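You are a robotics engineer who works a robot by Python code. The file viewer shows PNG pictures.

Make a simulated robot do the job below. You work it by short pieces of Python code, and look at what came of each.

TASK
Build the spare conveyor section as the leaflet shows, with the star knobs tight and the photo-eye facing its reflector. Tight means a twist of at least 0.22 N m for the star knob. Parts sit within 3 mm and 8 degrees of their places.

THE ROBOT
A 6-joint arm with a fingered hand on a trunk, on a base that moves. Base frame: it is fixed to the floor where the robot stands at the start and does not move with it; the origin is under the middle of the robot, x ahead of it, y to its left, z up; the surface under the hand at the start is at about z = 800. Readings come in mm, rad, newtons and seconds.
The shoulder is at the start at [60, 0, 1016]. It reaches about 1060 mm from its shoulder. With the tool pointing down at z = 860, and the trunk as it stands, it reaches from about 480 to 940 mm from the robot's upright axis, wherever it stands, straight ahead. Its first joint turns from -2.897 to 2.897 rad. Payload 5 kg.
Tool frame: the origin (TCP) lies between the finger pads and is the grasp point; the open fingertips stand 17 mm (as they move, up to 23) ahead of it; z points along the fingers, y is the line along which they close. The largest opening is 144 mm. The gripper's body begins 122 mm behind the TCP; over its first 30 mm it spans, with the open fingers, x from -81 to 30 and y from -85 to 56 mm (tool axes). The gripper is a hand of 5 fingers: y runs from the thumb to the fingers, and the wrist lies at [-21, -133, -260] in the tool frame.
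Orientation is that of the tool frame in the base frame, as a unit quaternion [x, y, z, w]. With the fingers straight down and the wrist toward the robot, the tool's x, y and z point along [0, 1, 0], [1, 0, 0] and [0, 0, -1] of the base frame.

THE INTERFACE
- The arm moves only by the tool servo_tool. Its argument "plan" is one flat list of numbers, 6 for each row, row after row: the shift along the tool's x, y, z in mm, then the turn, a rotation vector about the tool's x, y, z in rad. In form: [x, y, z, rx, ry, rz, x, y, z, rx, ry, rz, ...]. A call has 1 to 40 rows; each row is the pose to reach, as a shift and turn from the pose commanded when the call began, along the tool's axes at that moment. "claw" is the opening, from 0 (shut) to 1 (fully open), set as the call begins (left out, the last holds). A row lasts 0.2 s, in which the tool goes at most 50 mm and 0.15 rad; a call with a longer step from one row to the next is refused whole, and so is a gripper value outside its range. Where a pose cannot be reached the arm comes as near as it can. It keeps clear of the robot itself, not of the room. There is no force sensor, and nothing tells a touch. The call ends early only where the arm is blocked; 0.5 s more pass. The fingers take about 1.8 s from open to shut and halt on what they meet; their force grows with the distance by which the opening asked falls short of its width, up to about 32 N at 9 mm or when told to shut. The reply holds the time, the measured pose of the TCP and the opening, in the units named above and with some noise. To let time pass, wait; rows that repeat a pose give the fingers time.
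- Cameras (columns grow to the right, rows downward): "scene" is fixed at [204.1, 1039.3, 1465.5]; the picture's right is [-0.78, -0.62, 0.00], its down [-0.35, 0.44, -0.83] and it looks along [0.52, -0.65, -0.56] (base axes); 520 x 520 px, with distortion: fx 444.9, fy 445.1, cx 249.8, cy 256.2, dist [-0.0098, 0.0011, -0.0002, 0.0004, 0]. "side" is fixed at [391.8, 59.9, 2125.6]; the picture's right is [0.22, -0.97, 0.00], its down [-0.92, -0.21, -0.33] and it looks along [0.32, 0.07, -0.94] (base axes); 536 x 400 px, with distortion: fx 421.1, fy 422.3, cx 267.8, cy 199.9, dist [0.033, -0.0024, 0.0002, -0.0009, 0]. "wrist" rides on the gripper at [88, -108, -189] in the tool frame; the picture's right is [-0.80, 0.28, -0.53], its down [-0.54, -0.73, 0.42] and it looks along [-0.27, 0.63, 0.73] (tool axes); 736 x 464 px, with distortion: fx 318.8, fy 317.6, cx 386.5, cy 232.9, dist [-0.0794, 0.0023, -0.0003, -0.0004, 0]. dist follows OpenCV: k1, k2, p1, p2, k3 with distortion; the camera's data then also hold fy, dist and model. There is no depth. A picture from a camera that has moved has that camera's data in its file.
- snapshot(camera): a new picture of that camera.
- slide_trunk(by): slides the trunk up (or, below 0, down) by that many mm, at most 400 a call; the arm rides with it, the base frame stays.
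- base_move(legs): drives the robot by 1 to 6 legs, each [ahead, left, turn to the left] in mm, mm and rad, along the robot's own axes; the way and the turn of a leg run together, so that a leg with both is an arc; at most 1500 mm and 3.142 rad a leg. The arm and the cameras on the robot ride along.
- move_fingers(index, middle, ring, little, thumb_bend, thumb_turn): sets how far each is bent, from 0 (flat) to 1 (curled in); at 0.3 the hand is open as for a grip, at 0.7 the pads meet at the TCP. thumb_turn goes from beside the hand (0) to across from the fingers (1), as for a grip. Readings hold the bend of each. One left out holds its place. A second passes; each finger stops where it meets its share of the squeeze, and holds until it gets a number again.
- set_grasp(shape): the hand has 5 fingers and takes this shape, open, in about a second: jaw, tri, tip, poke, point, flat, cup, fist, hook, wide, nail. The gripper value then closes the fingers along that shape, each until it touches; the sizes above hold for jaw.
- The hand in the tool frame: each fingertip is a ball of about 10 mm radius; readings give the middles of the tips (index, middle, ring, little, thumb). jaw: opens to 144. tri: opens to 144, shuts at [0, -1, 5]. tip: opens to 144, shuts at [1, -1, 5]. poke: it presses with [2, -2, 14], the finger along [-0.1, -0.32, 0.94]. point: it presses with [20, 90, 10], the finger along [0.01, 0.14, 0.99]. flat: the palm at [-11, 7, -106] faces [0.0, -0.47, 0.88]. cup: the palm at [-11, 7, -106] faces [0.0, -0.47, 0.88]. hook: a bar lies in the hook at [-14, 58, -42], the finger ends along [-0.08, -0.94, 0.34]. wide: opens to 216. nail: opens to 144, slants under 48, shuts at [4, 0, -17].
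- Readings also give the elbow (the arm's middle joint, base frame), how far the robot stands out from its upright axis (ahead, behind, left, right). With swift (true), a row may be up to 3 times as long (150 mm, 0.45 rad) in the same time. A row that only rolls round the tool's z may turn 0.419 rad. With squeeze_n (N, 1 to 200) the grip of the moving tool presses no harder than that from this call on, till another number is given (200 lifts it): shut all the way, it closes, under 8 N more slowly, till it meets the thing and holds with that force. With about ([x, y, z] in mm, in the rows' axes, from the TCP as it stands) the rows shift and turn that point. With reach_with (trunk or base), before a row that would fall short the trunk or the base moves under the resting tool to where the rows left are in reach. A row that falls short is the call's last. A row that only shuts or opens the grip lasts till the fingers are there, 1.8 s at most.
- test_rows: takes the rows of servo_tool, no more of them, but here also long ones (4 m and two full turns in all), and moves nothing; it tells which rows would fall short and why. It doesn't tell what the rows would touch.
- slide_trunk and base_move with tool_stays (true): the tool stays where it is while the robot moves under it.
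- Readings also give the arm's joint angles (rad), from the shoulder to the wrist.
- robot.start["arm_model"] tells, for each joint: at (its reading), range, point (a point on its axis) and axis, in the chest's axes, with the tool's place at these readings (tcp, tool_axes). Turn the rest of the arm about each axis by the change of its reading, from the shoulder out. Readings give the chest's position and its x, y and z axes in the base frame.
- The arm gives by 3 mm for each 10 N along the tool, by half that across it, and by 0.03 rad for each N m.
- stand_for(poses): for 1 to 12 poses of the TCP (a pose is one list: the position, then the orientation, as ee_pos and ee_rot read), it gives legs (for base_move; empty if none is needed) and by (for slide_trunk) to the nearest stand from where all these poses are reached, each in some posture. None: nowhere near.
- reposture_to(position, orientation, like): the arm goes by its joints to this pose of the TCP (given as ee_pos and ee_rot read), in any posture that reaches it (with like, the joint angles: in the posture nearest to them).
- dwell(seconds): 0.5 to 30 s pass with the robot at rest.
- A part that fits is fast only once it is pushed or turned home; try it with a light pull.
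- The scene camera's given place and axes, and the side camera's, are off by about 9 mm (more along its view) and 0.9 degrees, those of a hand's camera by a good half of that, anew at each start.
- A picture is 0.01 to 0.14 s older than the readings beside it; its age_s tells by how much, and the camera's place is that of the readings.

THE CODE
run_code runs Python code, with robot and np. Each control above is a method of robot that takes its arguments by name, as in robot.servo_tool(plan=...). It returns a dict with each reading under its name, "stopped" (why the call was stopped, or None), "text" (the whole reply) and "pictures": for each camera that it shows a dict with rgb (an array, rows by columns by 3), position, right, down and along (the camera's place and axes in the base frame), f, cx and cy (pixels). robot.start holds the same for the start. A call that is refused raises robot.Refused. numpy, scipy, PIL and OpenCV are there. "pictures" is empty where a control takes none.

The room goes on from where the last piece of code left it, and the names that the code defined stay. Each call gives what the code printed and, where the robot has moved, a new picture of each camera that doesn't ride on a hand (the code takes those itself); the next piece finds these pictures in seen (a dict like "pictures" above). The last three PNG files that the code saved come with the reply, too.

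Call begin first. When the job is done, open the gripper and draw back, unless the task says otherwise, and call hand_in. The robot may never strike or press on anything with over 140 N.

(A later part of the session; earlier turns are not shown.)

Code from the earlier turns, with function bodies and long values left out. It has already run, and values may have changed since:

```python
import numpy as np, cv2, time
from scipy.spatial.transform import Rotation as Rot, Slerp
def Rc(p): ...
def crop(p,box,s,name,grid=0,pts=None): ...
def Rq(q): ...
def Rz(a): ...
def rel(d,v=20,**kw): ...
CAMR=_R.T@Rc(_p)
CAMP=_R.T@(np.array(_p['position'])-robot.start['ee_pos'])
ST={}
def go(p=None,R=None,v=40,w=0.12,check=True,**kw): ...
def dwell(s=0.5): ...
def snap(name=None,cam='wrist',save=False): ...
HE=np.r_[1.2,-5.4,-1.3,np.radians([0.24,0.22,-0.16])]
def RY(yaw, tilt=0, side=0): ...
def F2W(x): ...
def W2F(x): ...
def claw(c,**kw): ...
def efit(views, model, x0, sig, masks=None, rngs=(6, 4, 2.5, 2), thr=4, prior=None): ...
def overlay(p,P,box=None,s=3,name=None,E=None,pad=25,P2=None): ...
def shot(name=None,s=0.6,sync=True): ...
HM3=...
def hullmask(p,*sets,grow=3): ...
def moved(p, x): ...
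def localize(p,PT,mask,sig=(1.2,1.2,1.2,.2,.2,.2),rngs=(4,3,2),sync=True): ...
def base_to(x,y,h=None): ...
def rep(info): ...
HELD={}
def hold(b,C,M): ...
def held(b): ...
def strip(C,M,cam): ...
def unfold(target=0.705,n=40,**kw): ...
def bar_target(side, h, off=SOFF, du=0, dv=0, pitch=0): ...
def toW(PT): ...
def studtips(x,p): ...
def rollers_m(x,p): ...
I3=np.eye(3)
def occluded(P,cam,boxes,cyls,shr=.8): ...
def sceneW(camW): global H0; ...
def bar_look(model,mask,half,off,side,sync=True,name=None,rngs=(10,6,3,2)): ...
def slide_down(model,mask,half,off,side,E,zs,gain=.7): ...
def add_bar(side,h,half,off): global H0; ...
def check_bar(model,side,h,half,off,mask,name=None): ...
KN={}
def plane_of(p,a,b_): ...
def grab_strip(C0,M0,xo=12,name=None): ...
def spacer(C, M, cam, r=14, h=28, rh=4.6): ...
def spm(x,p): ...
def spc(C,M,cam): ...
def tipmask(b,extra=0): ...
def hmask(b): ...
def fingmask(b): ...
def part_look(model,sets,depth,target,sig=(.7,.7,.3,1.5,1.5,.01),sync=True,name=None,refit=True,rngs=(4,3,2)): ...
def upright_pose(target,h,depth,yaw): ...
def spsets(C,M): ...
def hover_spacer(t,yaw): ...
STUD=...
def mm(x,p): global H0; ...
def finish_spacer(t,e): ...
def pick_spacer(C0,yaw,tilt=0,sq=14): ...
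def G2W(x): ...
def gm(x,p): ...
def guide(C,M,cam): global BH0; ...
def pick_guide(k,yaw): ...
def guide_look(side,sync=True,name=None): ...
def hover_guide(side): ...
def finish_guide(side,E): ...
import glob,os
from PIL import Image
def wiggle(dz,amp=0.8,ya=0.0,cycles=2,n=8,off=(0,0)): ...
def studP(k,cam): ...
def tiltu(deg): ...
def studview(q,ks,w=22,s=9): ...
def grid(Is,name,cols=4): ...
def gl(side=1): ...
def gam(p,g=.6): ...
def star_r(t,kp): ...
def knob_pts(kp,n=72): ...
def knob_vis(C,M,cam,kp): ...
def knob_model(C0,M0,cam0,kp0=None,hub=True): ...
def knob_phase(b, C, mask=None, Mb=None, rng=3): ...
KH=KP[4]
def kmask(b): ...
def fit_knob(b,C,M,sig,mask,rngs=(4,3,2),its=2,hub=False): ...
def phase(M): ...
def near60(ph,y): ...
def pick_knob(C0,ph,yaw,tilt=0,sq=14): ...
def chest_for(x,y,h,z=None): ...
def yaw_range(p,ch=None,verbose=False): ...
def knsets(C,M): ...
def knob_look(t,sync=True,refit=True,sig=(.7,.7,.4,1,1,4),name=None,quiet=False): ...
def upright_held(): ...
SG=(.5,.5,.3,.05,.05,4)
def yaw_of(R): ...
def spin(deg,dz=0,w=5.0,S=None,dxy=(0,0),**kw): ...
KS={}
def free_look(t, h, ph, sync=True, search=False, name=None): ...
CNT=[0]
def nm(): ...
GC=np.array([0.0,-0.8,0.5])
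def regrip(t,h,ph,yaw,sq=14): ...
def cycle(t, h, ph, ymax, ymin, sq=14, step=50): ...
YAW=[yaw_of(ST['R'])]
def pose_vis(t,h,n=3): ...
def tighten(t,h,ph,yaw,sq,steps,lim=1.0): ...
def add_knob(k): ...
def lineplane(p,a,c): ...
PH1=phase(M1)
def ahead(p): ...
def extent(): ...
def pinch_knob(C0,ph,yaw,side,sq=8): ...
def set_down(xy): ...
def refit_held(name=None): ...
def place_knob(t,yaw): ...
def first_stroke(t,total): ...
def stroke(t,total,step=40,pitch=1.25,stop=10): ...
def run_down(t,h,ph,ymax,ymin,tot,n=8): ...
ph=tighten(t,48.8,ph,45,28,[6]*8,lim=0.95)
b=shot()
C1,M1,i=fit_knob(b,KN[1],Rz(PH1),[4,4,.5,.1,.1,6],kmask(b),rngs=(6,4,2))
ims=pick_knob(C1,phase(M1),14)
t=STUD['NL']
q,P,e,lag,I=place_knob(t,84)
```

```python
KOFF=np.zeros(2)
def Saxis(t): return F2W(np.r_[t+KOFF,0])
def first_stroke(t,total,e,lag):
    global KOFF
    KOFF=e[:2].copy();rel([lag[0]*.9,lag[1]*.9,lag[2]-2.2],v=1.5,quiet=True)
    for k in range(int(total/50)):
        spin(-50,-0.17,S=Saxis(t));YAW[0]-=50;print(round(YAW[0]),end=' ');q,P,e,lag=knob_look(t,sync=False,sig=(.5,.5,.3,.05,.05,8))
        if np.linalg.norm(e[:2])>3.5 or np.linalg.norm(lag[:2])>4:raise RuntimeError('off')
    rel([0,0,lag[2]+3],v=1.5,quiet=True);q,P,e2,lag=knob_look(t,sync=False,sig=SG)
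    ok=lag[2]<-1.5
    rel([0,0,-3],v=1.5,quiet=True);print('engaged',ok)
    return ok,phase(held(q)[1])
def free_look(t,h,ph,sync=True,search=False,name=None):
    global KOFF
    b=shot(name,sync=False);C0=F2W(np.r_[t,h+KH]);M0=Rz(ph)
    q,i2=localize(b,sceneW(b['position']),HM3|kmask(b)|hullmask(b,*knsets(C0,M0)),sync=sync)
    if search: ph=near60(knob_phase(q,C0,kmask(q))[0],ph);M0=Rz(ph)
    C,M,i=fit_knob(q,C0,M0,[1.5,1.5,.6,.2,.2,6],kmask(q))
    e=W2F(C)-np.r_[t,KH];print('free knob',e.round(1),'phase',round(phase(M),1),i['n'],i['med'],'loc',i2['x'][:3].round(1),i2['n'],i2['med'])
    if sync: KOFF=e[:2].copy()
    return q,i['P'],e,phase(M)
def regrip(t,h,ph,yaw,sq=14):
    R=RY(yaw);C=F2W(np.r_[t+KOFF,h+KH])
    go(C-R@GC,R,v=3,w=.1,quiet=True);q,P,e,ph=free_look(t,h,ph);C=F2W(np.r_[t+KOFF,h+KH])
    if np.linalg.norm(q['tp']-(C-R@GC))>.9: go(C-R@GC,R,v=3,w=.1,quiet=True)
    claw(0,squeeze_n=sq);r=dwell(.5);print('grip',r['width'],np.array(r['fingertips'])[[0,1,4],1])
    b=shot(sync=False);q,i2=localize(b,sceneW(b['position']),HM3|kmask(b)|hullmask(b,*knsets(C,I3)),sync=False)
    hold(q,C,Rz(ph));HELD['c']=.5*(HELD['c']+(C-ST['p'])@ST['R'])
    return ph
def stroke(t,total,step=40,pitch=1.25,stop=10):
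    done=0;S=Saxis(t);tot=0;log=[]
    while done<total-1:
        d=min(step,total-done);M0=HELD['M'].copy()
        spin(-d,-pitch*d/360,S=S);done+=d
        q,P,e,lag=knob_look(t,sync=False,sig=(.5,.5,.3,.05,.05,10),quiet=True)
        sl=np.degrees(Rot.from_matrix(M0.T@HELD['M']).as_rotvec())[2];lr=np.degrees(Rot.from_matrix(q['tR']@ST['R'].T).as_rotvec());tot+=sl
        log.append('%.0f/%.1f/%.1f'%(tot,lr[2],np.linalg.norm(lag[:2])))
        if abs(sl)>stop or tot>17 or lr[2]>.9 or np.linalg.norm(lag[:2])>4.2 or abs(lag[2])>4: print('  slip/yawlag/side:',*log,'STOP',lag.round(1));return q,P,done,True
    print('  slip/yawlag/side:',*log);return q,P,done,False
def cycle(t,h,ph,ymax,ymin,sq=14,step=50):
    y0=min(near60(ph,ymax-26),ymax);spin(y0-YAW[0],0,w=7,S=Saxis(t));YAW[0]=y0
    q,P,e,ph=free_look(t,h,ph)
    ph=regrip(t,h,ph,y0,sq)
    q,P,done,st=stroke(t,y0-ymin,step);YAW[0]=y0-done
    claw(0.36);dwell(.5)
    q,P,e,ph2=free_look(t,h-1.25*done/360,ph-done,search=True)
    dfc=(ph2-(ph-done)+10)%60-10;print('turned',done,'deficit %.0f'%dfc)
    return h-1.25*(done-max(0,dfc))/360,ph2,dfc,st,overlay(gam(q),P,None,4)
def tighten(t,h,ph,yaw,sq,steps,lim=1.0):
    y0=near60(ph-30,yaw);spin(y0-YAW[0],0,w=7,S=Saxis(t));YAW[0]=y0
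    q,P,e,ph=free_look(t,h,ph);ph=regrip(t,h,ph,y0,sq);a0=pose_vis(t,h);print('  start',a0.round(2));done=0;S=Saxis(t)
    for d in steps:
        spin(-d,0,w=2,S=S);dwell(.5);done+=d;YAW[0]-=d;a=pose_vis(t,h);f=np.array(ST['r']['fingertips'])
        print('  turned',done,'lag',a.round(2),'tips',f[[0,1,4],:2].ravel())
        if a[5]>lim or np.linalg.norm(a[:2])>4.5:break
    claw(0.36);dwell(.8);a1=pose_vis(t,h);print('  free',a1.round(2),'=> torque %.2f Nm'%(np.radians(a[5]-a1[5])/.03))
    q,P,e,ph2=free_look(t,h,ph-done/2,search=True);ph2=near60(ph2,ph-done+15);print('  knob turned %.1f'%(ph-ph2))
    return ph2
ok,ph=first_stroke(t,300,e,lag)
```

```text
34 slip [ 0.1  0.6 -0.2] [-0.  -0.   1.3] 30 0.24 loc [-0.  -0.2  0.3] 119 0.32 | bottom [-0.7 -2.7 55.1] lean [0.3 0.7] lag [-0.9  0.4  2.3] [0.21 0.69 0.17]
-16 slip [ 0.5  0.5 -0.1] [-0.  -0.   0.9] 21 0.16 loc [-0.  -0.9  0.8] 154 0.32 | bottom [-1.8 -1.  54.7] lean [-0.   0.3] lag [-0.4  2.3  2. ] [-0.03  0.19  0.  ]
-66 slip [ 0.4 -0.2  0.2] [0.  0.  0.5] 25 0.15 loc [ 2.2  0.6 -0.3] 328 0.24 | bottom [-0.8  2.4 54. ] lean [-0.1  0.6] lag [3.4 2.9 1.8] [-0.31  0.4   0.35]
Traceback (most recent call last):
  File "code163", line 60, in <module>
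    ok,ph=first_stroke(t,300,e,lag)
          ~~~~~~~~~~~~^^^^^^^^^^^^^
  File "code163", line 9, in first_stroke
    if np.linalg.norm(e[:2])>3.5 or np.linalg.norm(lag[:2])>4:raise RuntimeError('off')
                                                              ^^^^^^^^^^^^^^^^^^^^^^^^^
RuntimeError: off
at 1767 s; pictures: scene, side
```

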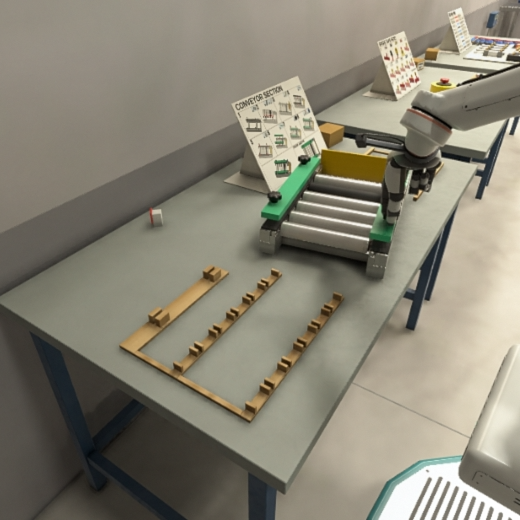

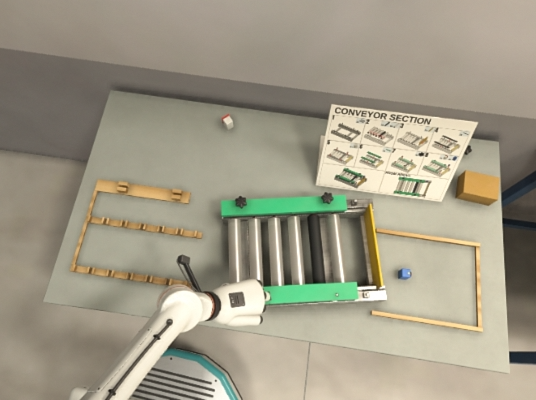

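```python
q,P,e,lag=knob_look(t,sync=False,sig=SG)
rel([lag[0]*.9,lag[1]*.9,0],v=1.5,quiet=True)
q,P,e,lag=knob_look(t,sync=False,sig=SG);print(HELD['c'],ST['r']['fingertips'])
C,M,i=fit_knob(q,*held(q),[2,2,1,6,6,5],kmask(q));print(rep(i),W2F(C)-np.r_[t,0],W2F(C-M[:,2]*KH)-np.r_[t,0])
s=snap(cam='scene')
grid([overlay(gam(q),P,(320,240,450,370),6),overlay(gam(q),i['P'],(320,240,450,370),6),crop(gam(s),(350,180,428,258),10,None)],nm())
```

```text
slip [-0.1  0.   0.1] [0.  0.  0.1] 25 0.12 loc [ 2.3  0.6 -0.3] 324 0.25 | bottom [-0.8  2.4 53.9] lean [-0.1  0.6] lag [3.4 2.9 1.8] [-0.32  0.41  0.35]
slip [-0.6  0.2 -0.1] [-0. -0. -0.] 23 0.14 loc [ 2.8 -0.9 -0.4] 328 0.29 | bottom [-0.9  2.6 53.9] lean [-0.2  0.7] lag [1.  0.9 1.7] [-0.43  0.51  0.18]
[ 2.537 -1.836 -0.193] [[13.5, 19.3, 6.1], [-11.6, 18.6, 4.8], [-36.2, -6.9, -93.6], [-52.0, -8.2, -99.9], [0.0, -25.5, 4.6]]
[ 0.23 -0.13 -0.5  -1.23 -1.15  0.  ] n22 med0.10 sd[0.62 0.4  0.89 2.72 2.91 1.44] [-0.736  2.769 74.481] [-0.16  2.13 53.38]
at 1769 s; pictures: scene, side
```

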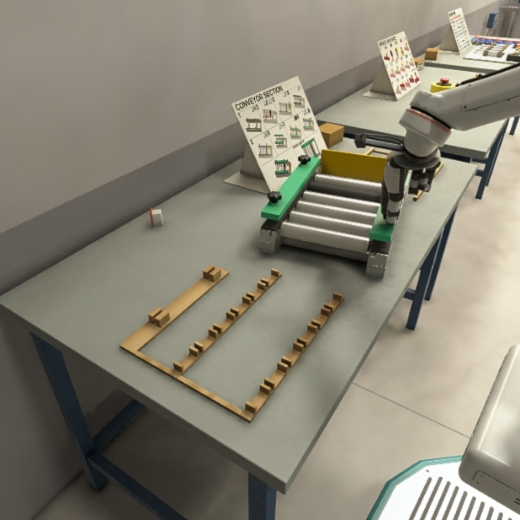

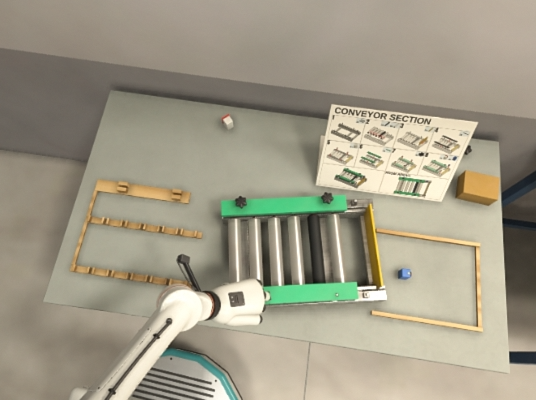

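```python
import time
Image.open('v%03d.png'%CNT[0]).save(nm());time.sleep(.3);print(CNT)
```

```text
[21]
at 1769 s; pictures: none, as the robot has not moved
```

```python
print([(f,os.path.getsize(f),Image.open(f).size) for f in sorted(glob.glob('v0*.png'))[-4:]])
overlay(gam(q),P,(320,240,450,370),6,nm())
```

```text
[('v018.png', 441388, (1980, 660)), ('v019.png', 722138, (1104, 696)), ('v020.png', 528943, (2340, 780)), ('v021.png', 528943, (2340, 780))]
at 1769 s; pictures: v022.png
```

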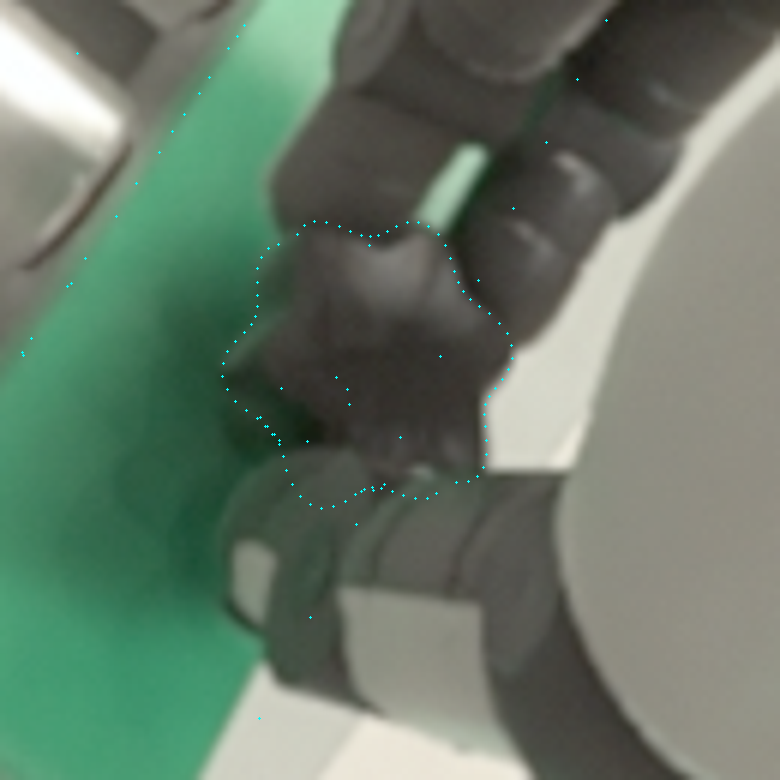

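View /workdir/runs/start0/v020.png

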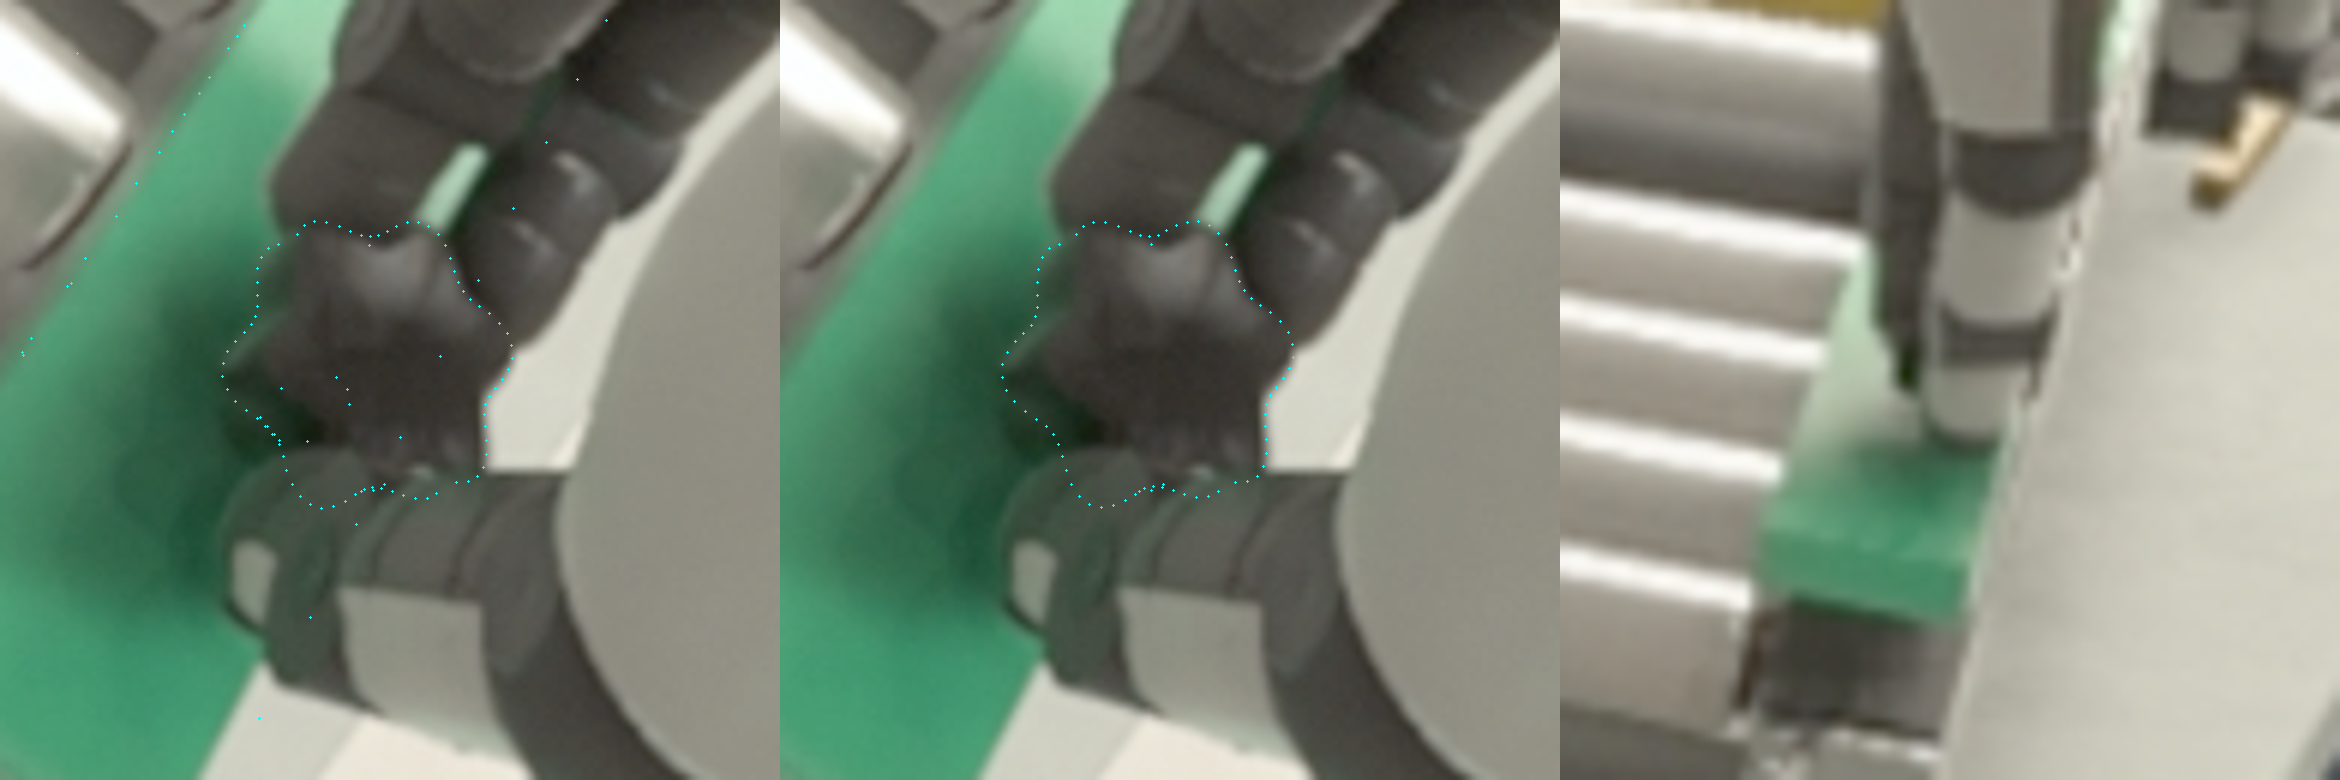

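```python
for dz in(3,1.7):
    rel([0,0,dz],v=1.5,quiet=True);q,P,e,lag=knob_look(t,sync=False,sig=SG)
overlay(gam(q),P,(320,240,450,370),6,nm())
```

```text
slip [-0.2 -0.2  0.1] [ 0.  -0.   0.8] 23 0.18 loc [ 2.  -1.   0.4] 331 0.32 | bottom [-1.   2.7 54. ] lean [-0.2  0.9] lag [ 1.3  1.  -1.1] [-0.42  0.65  0.13]
slip [0.3 0.2 0.1] [ 0.  -0.   0.3] 24 0.13 loc [ 1.9 -1.   0.5] 329 0.28 | bottom [-1.2  2.7 54.2] lean [-0.2  0.9] lag [ 1.   1.2 -2.5] [-0.43  0.65  0.2 ]
at 1771 s; pictures: scene, side, v023.png
```

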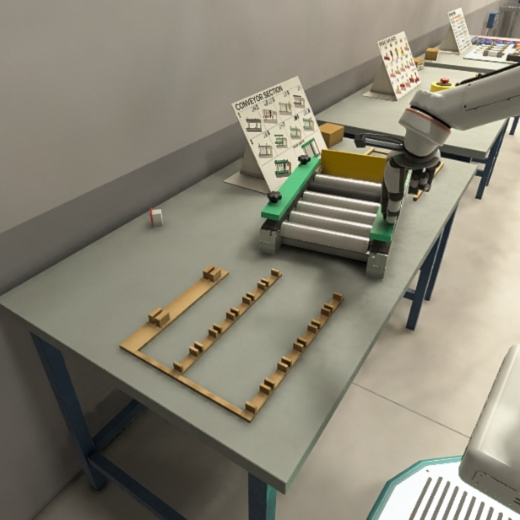

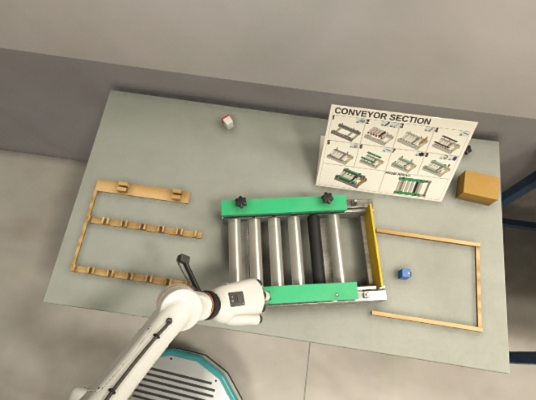

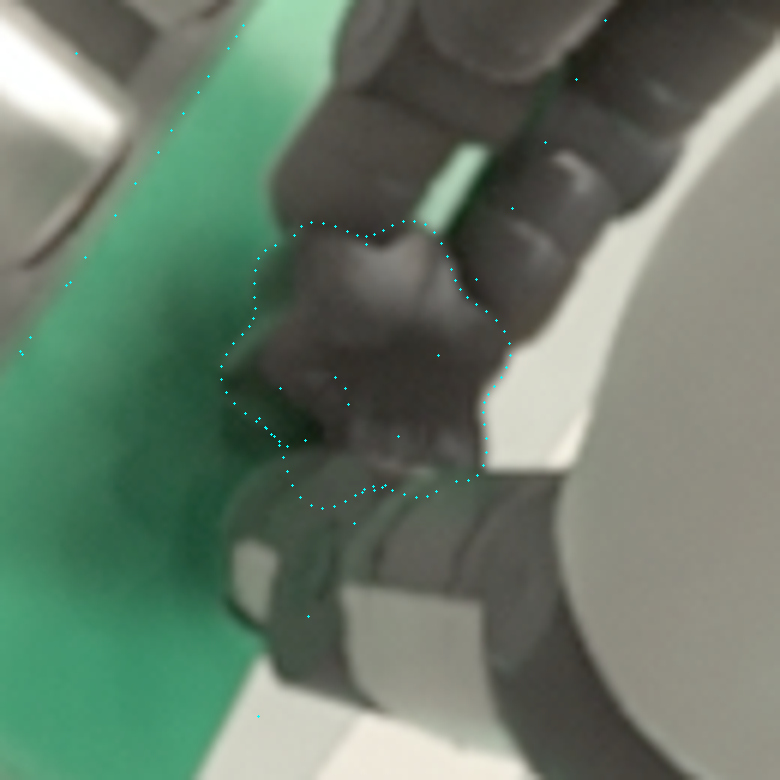

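```python
rel([0.8,0.8,-2.6],v=1.5,quiet=True);ph=phase(held(q)[1])
claw(0.38);dwell(.5);KOFF=np.zeros(2);ims=[];VW=[]
for k in range(4):
    if k: spin(50,0,w=7,S=F2W(np.r_[t,0]));YAW[0]+=50
    q,P,e,ph=free_look(t,53.5,ph);ims.append(overlay(gam(q),P,None,5));VW.append((q,kmask(q)))
grid(ims,nm())
```

```text
free knob [-0.8  2.4 53.4] phase -62.2 76 0.16 loc [ 2.7 -0.5 -0.4] 327 0.28
free knob [-1.  -0.7 53.5] phase -62.1 80 0.2 loc [ 0.2 -0.8  0.8] 152 0.3
free knob [-0.4 -1.4 53.6] phase -61.5 84 0.22 loc [-0.7  0.   0.6] 118 0.28
free knob [-0.2 -2.1 54.5] phase -61.2 86 0.32 loc [-0.9 -0.3  0.8] 105 0.21
at 1782 s; pictures: scene, side, v024.png
```

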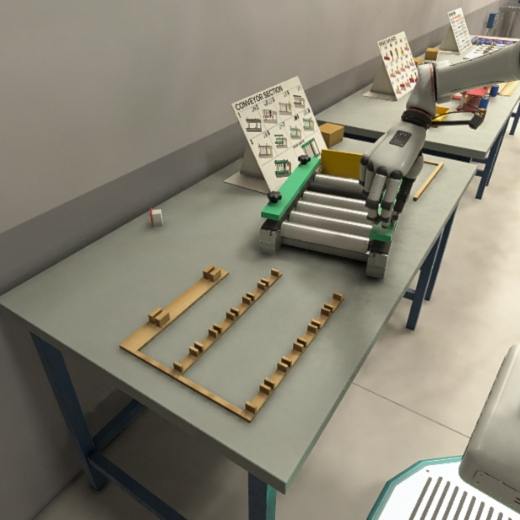

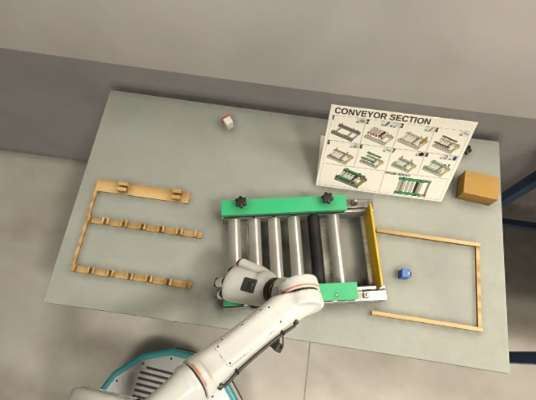

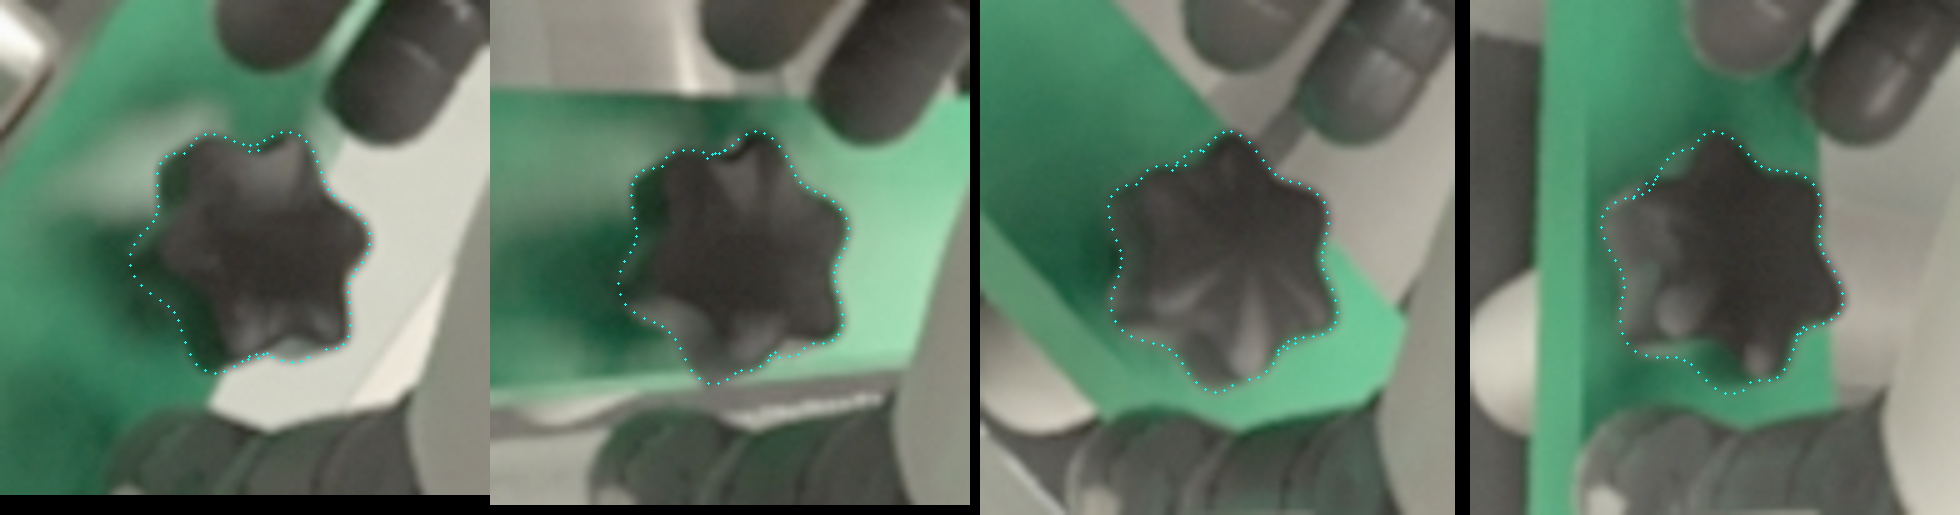

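```python
ims=[]
for q,m in (VW[0],VW[3]):
    PT=sceneW(q['position']);ims.append(overlay(q,PT[0],(0,0,560,464),3))
ims[0].save(nm());ims[1].save(nm())
```

```text
at 1782 s; pictures: v025.png, v026.png
```

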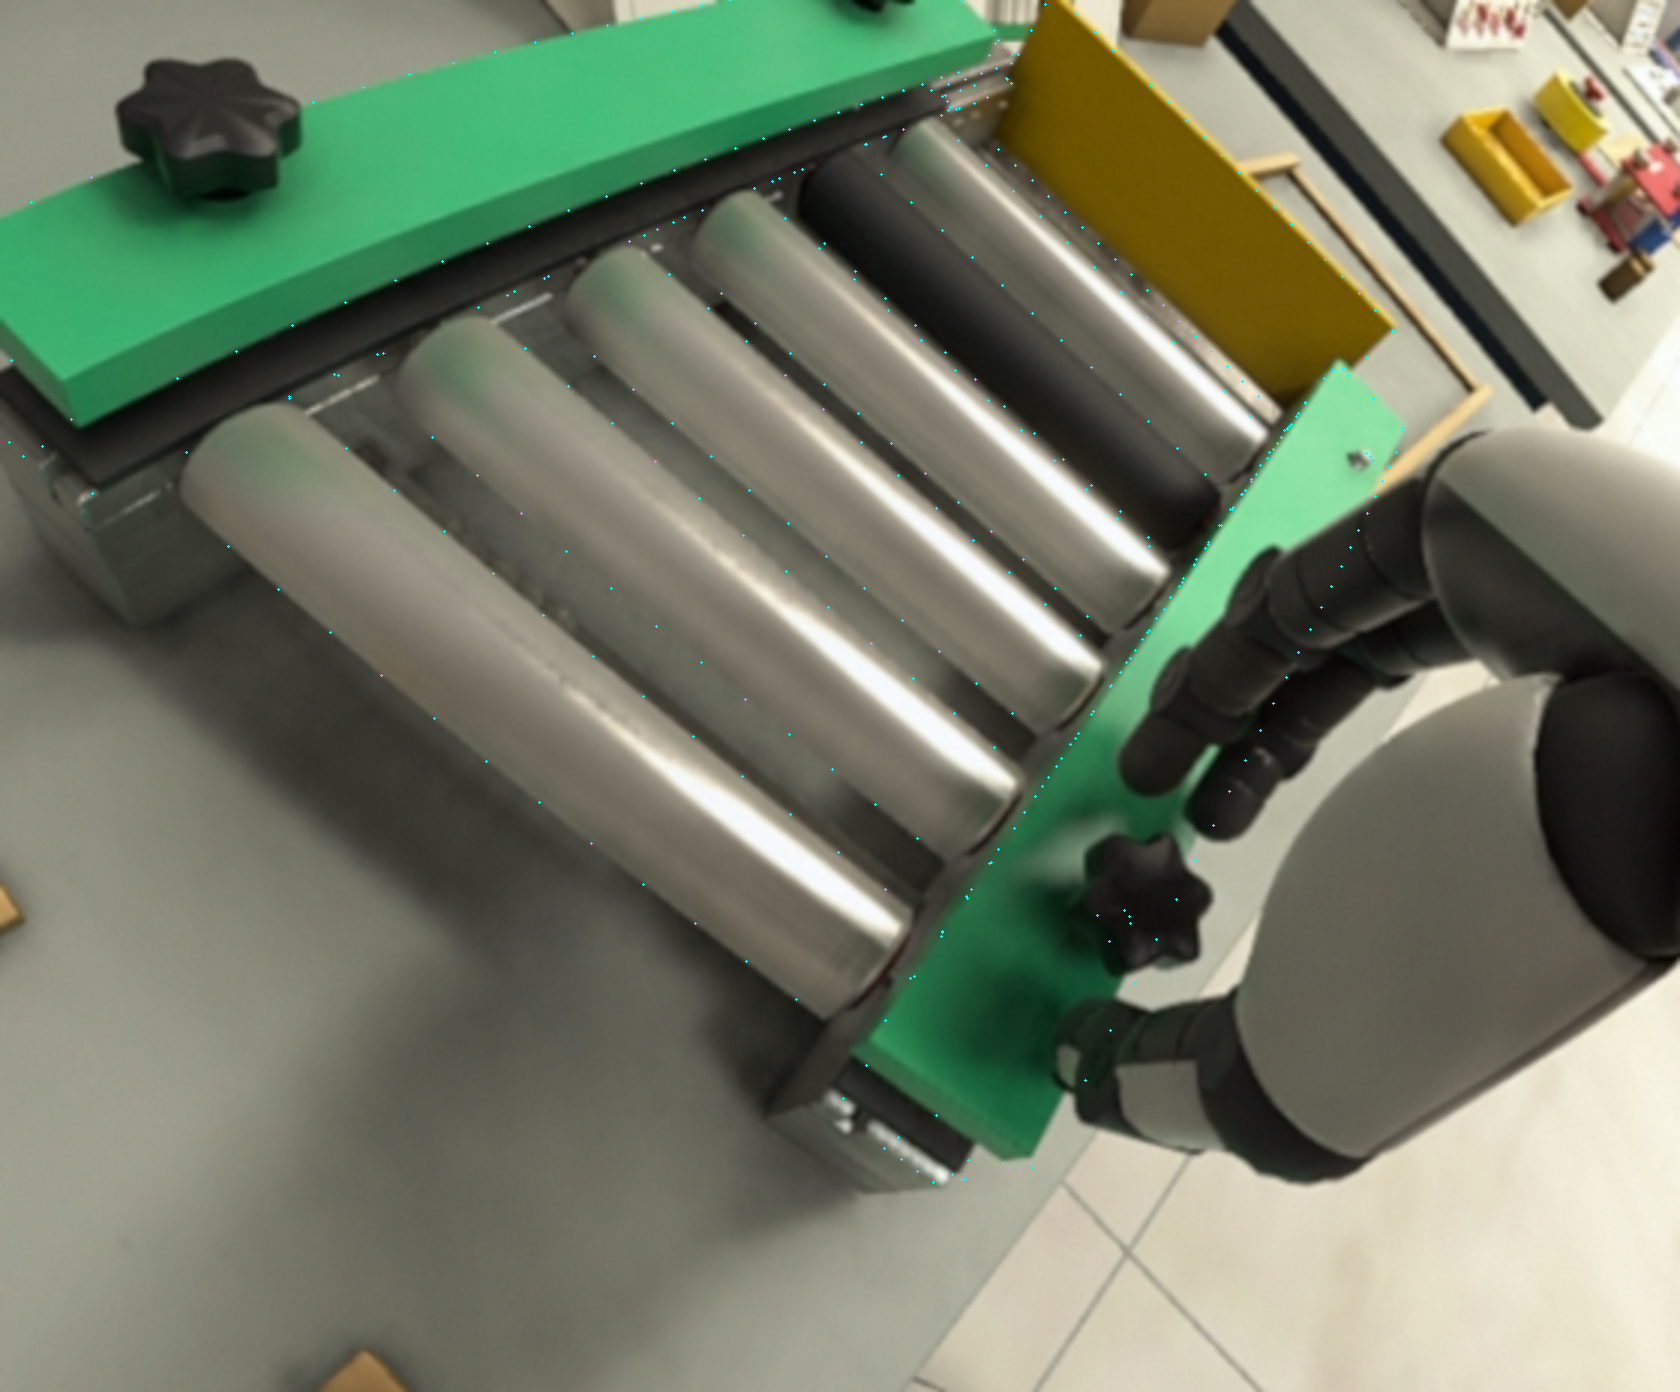

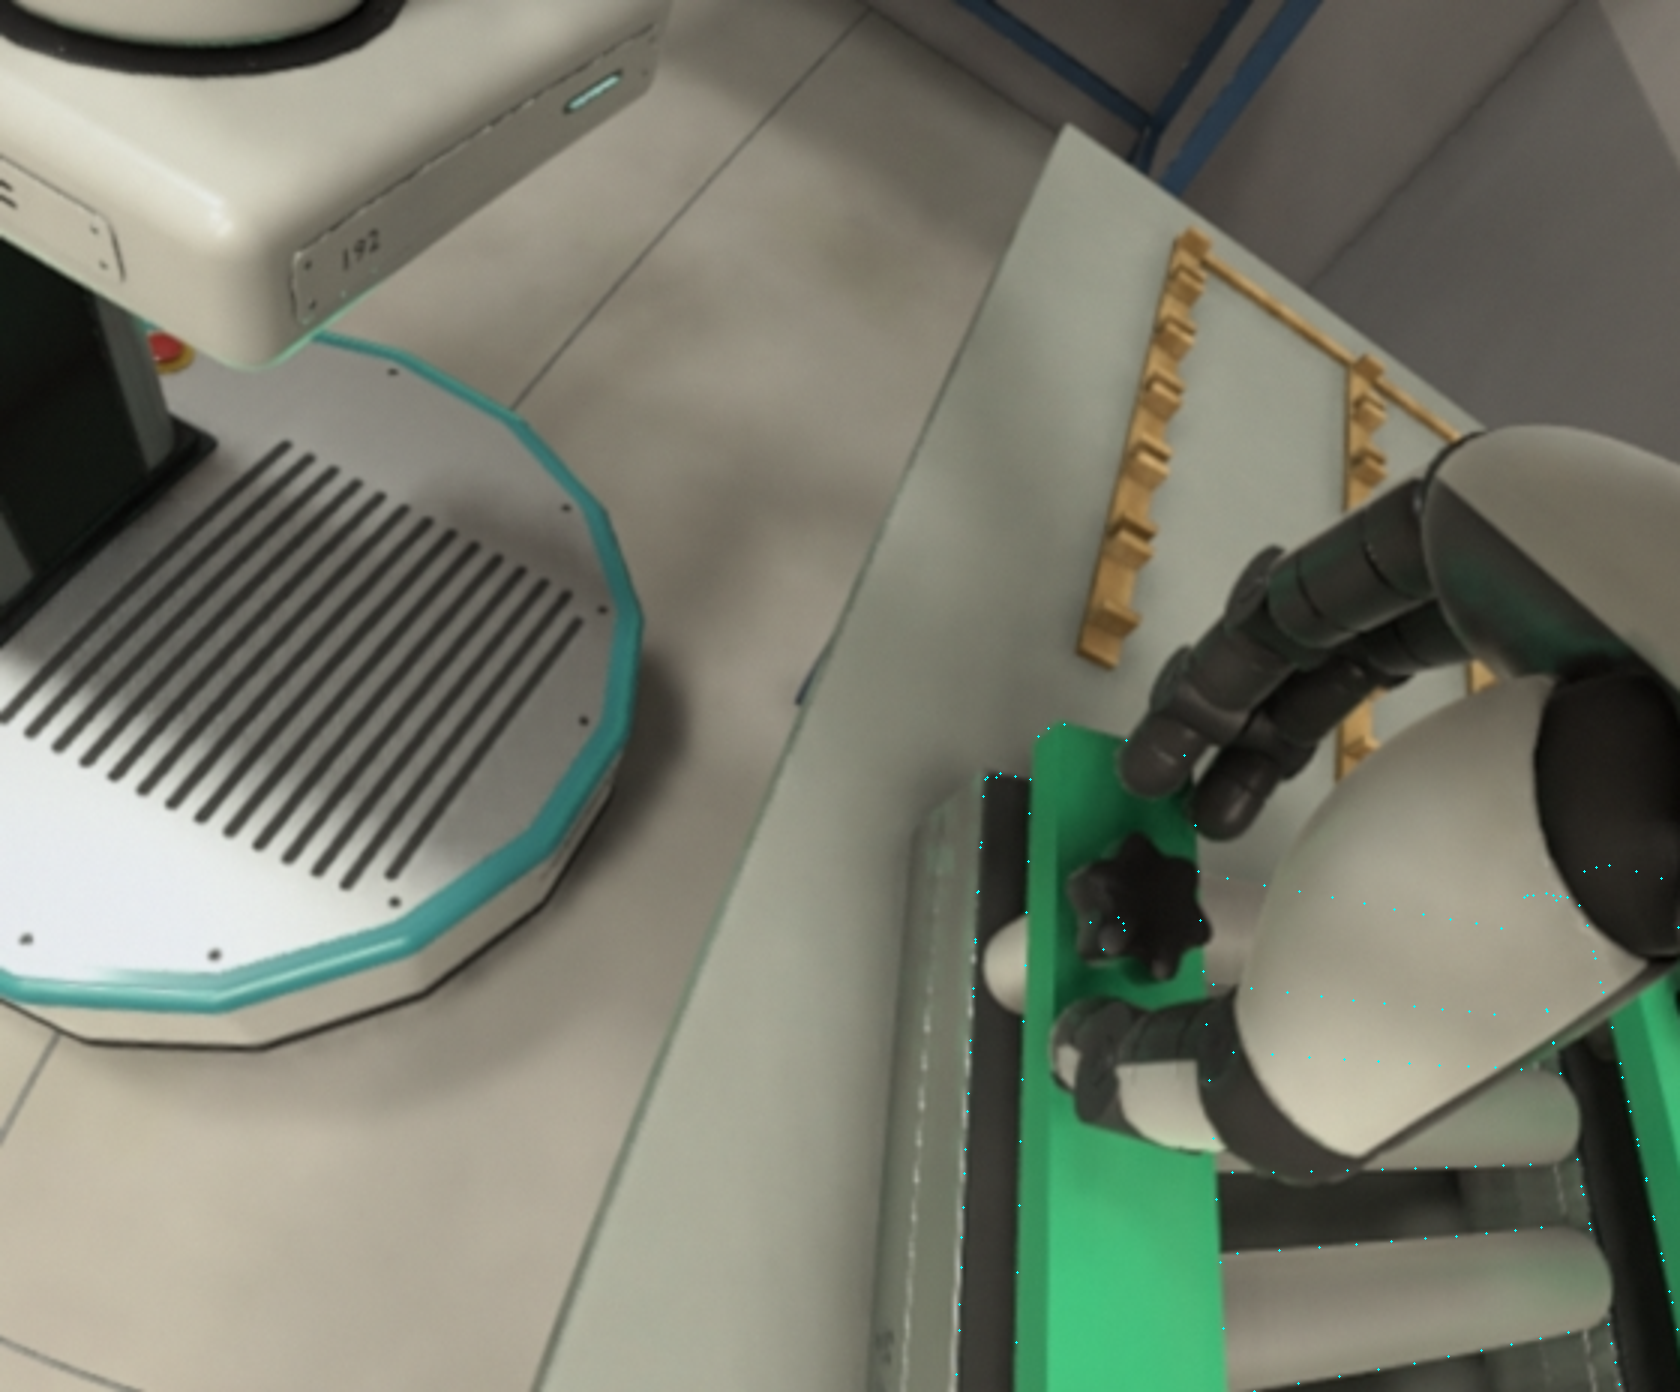

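```python
def cmdview(b):
    return moved(b,np.r_[ST['p']-b['tp'],np.degrees(Rot.from_matrix(ST['R']@b['tR'].T).as_rotvec())])
def find_axis(C0,ph,yaws,S):
    V=[]
    for y in yaws:
        if abs(y-YAW[0])>.1: spin(y-YAW[0],0,w=7,S=S);YAW[0]=y
        b=shot(sync=False);V.append((cmdview(b),kmask(b),b['tp']-ST['p']))
    x=np.r_[C0,ph]
    for it in range(2):
        ms=[knob_model(x[:3],Rz(x[3]),v[0]['position'],hub=False) for v in V]
        def m(x,i,p): return ms[i](x[:3]+x[4+3*i:7+3*i],Rz(x[3]),None)
        xx,info=efit([v[0] for v in V],m,np.r_[x,np.zeros(3*len(V))],np.r_[3,3,3,5,np.ones(3*len(V))*.5],[v[1] for v in V],rngs=(5,3,2),thr=2.5);x=xx[:4]
    print('axis',(W2F(x[:3])-np.r_[t,KH]).round(2),'phase',x[3].round(1),info['n'],info['med'],info['sd'][:4]);print(xx[4:].reshape(-1,3).round(1).T);print('read-cmd',np.array([v[2] for v in V]).round(1).T)
    return x[:3],x[3]
S0=F2W(np.r_[t,53+KH]);go(S0-RY(84)@GC,RY(84),v=2,quiet=True);YAW[0]=84
CK,ph=find_axis(S0,ph,[84,30,-30,-90,-150,-210],S0)
```

```text
axis [-1.01  1.17 51.39] phase -61.9 479 0.27 [0.23 0.22 0.3  0.24]
[[-1.1 -0.6  0.2  1.1  0.7 -0.4]
 [-0.4  0.9  0.5  0.2 -0.7 -0.5]
 [-0.4  0.1  0.1 -0.3  0.2  0.3]]
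read-cmd [[ 1.6 -0.2 -1.3 -2.1 -2.6 -0.8]
 [-0.1 -1.5 -2.6 -1.2  0.2  0.3]
 [ 0.3  1.6  0.6  0.  -1.   0.3]]
at 1797 s; pictures: scene, side
```

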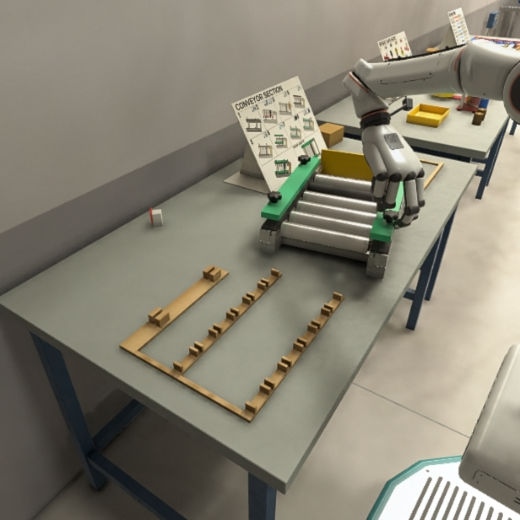

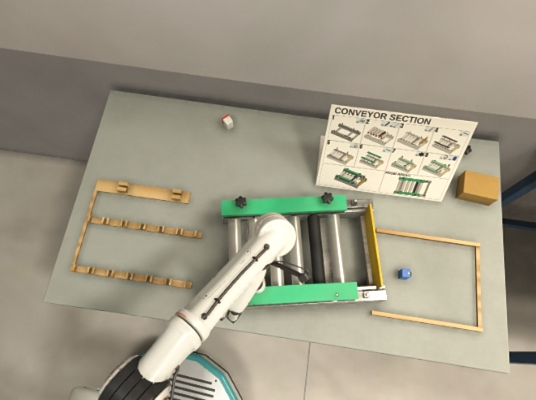

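```python
print(CAMP,HE)
L=[]
for k in range(8):
    spin(12,0,w=6,S=S0);YAW[0]+=12;r=dwell(.6);p=robot.snapshot(camera='wrist')['pictures']['wrist']
    R_=Rq(r['ee_rot']);L.append(np.r_[R_.T@(np.array(p['position'])-r['ee_pos']),np.degrees(Rot.from_matrix(CAMR.T@R_.T@Rc(p)).as_rotvec())])
print(np.array(L).round(2),np.mean(L,0))
```

```text
[  88.2 -108.  -189. ] [ 1.2   -5.4   -1.3    0.004  0.004 -0.003]
[[  86.9  -108.77 -187.01    0.05    0.1    -0.02]
 [  88.19 -106.59 -189.53    0.01    0.04   -0.07]
 [  87.55 -108.34 -189.27    0.03    0.12   -0.08]
 [  88.93 -108.23 -188.26   -0.03    0.08   -0.02]
 [  88.63 -107.91 -188.75   -0.05    0.02   -0.05]
 [  88.37 -107.85 -187.58    0.02    0.11   -0.  ]
 [  88.44 -108.9  -187.37   -0.1     0.02    0.02]
 [  87.72 -107.44 -188.12   -0.08    0.1    -0.14]] [  88.091 -108.006 -188.235   -0.02     0.075   -0.044]
at 1809 s; pictures: scene, side
```

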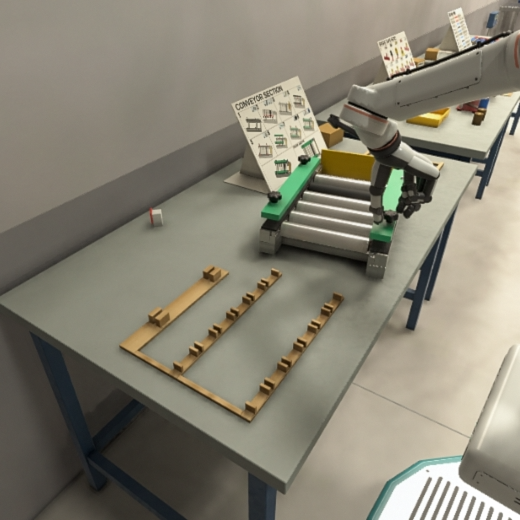

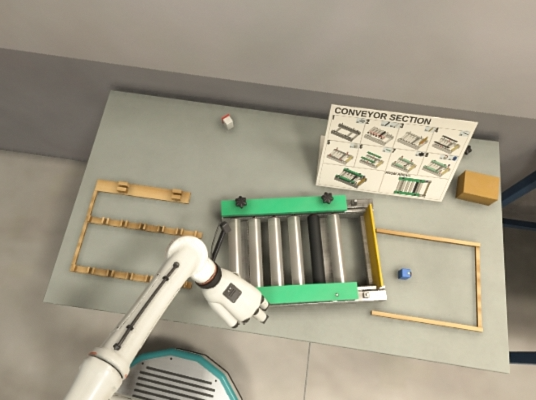

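```python
EPS=np.array([-1.5,.6,0]);RS=[ST['R'].copy()]
def Saxis(t): return F2W(np.r_[t+KOFF,0])+RS[0]@EPS
_fl=free_look
def free_look(t,h,ph,sync=True,search=False,name=None):
    o=_fl(t,h,ph,sync,search,name)
    if sync:RS[0]=ST['R'].copy()
    return o
def stroke(t,total,step=40,pitch=1.25,stop=10):
    done=0;S=Saxis(t);tot=0;log=[]
    while done<total-1:
        d=min(step,total-done);M0=HELD['M'].copy()
        spin(-d,-pitch*d/360,S=S);done+=d
        q,P,e,lag=knob_look(t,sync=False,sig=(.5,.5,.3,.05,.05,10),quiet=True);lag=lag-(ST['R']-RS[0])@EPS
        sl=np.degrees(Rot.from_matrix(M0.T@HELD['M']).as_rotvec())[2];lr=np.degrees(Rot.from_matrix(q['tR']@ST['R'].T).as_rotvec());tot+=sl
        log.append('%.0f/%.1f/%.1f/%.1f'%(tot,lr[2],np.linalg.norm(lag[:2]),lag[2]))
        if abs(sl)>stop or tot>17 or lr[2]>.9 or np.linalg.norm(lag[:2])>4.5 or abs(lag[2])>4: print('  slip/yawlag/side/z:',*log,'STOP',lag.round(1));return q,P,done,True
    print('  slip/yawlag/side/z:',*log);return q,P,done,False
q,P,e,ph=free_look(t,52.6,ph)
h,ph,tot,ims=run_down(t,52.6,ph,86,-215,150,n=2);grid(ims,nm())
```

```text
free knob [-0.5 -0.7 52.5] phase -61.0 75 0.25 loc [-0.5 -1.  -0. ] 248 0.37
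free knob [-0.4 -1.5 53.2] phase -62.1 79 0.28 loc [-0.4  0.2  0.2] 117 0.28
free knob [-0.6 -1.5 53.5] phase -61.9 81 0.32 loc [-0.7  0.1 -0. ] 116 0.24
grip 23.3 [ 18.8  20.6 -24.5]
  slip/yawlag/side/z: 1/0.5/0.9/-0.7 3/0.2/1.0/0.8 4/0.2/2.5/0.2 8/0.2/1.6/-0.2 7/0.2/2.1/0.3 8/0.4/0.8/-0.1
free knob [-0.3 -0.9 52.6] phase 33.1 79 0.22 loc [-0.9 -0.1  0.3] 40 0.06
turned 274.02362349932804 deficit 9
h 51.7 total 415
free knob [ 0.3 -1.1 52.4] phase 33.9 80 0.17 loc [ 0.5 -0.4 -0.1] 114 0.28
free knob [-0.2 -1.  52.4] phase 33.5 81 0.27 loc [-0.2 -0.5  1. ] 113 0.33
grip 22.9 [ 19.3  20.4 -26.7]
  slip/yawlag/side/z: 3/-0.2/1.1/0.4 2/-0.2/3.4/-0.6 3/0.2/0.7/-0.0 5/0.4/0.8/-0.6 6/0.1/0.5/0.0
free knob [-0.5 -0.8 51.5] phase 151.1 85 0.22 loc [-2.3 -0.7  0.5] 40 0.08
turned 248.08271691017438 deficit 6
h 50.8 total 657
at 1872 s; pictures: scene, side, v027.png
```

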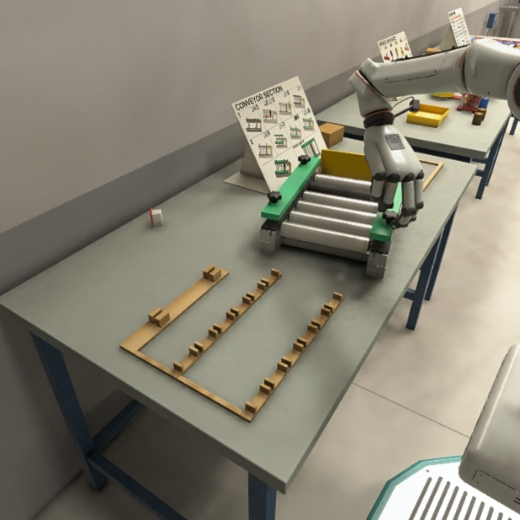

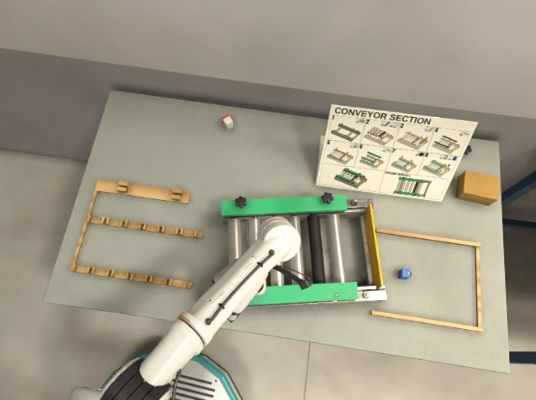

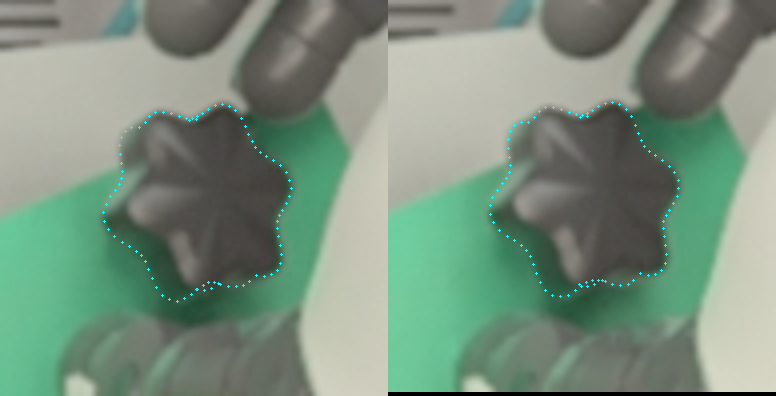

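```python
h,ph,tot,ims=run_down(t,51.5,ph,86,-215,tot,n=6);grid(ims,nm())
```

```text
free knob [ 0.5 -1.5 52. ] phase 153.0 80 0.32 loc [-0.1 -0.9 -0.1] 121 0.28
free knob [ 0.5 -1.5 52.1] phase 152.6 80 0.27 loc [ 0.2 -1.8  0.4] 123 0.26
grip 22.4 [ 18.2  20.3 -26. ]
  slip/yawlag/side/z: 3/0.3/2.1/0.4 2/0.1/1.7/1.3 6/-0.0/0.7/-0.4 6/0.1/0.4/-1.0 6/-0.0/1.3/0.1
free knob [ 0.2 -0.7 51.5] phase -87.8 85 0.19 loc [-1.5  0.8  0.2] 39 0.07
turned 246.06806482086938 deficit 6
h 50.7 total 898
free knob [-0.4 -1.3 51.1] phase -87.5 81 0.33 loc [-0.4 -0.6 -0.4] 119 0.37
free knob [ 0.1 -1.4 51. ] phase -86.5 78 0.26 loc [-0.6 -0.7  0.1] 117 0.35
grip 22.7 [ 19.3  22.1 -23.7]
  slip/yawlag/side/z: 3/-0.0/2.2/0.8 4/-0.0/1.7/2.0 5/0.1/1.3/0.9 6/0.3/0.5/0.6 7/0.2/0.5/1.3
free knob [ 0.1 -0.8 50.6] phase 33.3 84 0.2 loc [-1.1  0.5 -0.2] 40 0.08
turned 247.1831954190481 deficit 7
h 49.8 total 1138
free knob [-0.3 -1.4 50.4] phase 34.3 80 0.23 loc [0.5 1.4 0.5] 111 0.29
free knob [-0.4 -1.3 50.4] phase 33.7 80 0.29 loc [0.4 0.1 0.2] 111 0.31
grip 25.3 [ 19.8  22.  -25.1]
  slip/yawlag/side/z: 4/0.1/1.1/-0.8 4/-0.1/1.2/-0.2 4/0.1/1.6/0.5 7/0.0/4.4/-0.6 8/0.1/2.9/0.2 9/0.0/2.0/-0.4 10/-0.1/1.6/-0.2 9/0.0/1.2/-0.5 10/0.3/1.1/-0.1 10/-0.0/1.4/0.3
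free knob [ 0.2 -0.8 49.7] phase 154.2 82 0.19 loc [-1.6  0.7  0.7] 41 0.07
turned 248.29416117500665 deficit 9
h 49.0 total 1377
free knob [-0.4 -1.6 49.6] phase 153.9 81 0.22 loc [ 0.1 -0.7  0.3] 113 0.28
free knob [-0.4 -1.3 49.3] phase 154.2 81 0.28 loc [ 0.2 -0.1  0.5] 110 0.29
grip 23.2 [ 18.2  21.6 -26.3]
  slip/yawlag/side/z: 2/0.0/0.4/-0.2 4/-0.1/1.4/0.1 5/0.3/1.4/0.8 8/0.1/1.6/0.8 9/0.1/2.5/-0.0 16/0.2/3.0/-0.5 22/0.5/3.0/-0.1 STOP [ 2.2 -2.  -0.1]
free knob [ 0.   0.5 49.2] phase 1.8 82 0.18 loc [ 1.2 -0.6 -1.1] 193 0.24
turned 175 deficit 23
h 48.5 total 1530
at 2002 s; pictures: scene, side, v028.png
```

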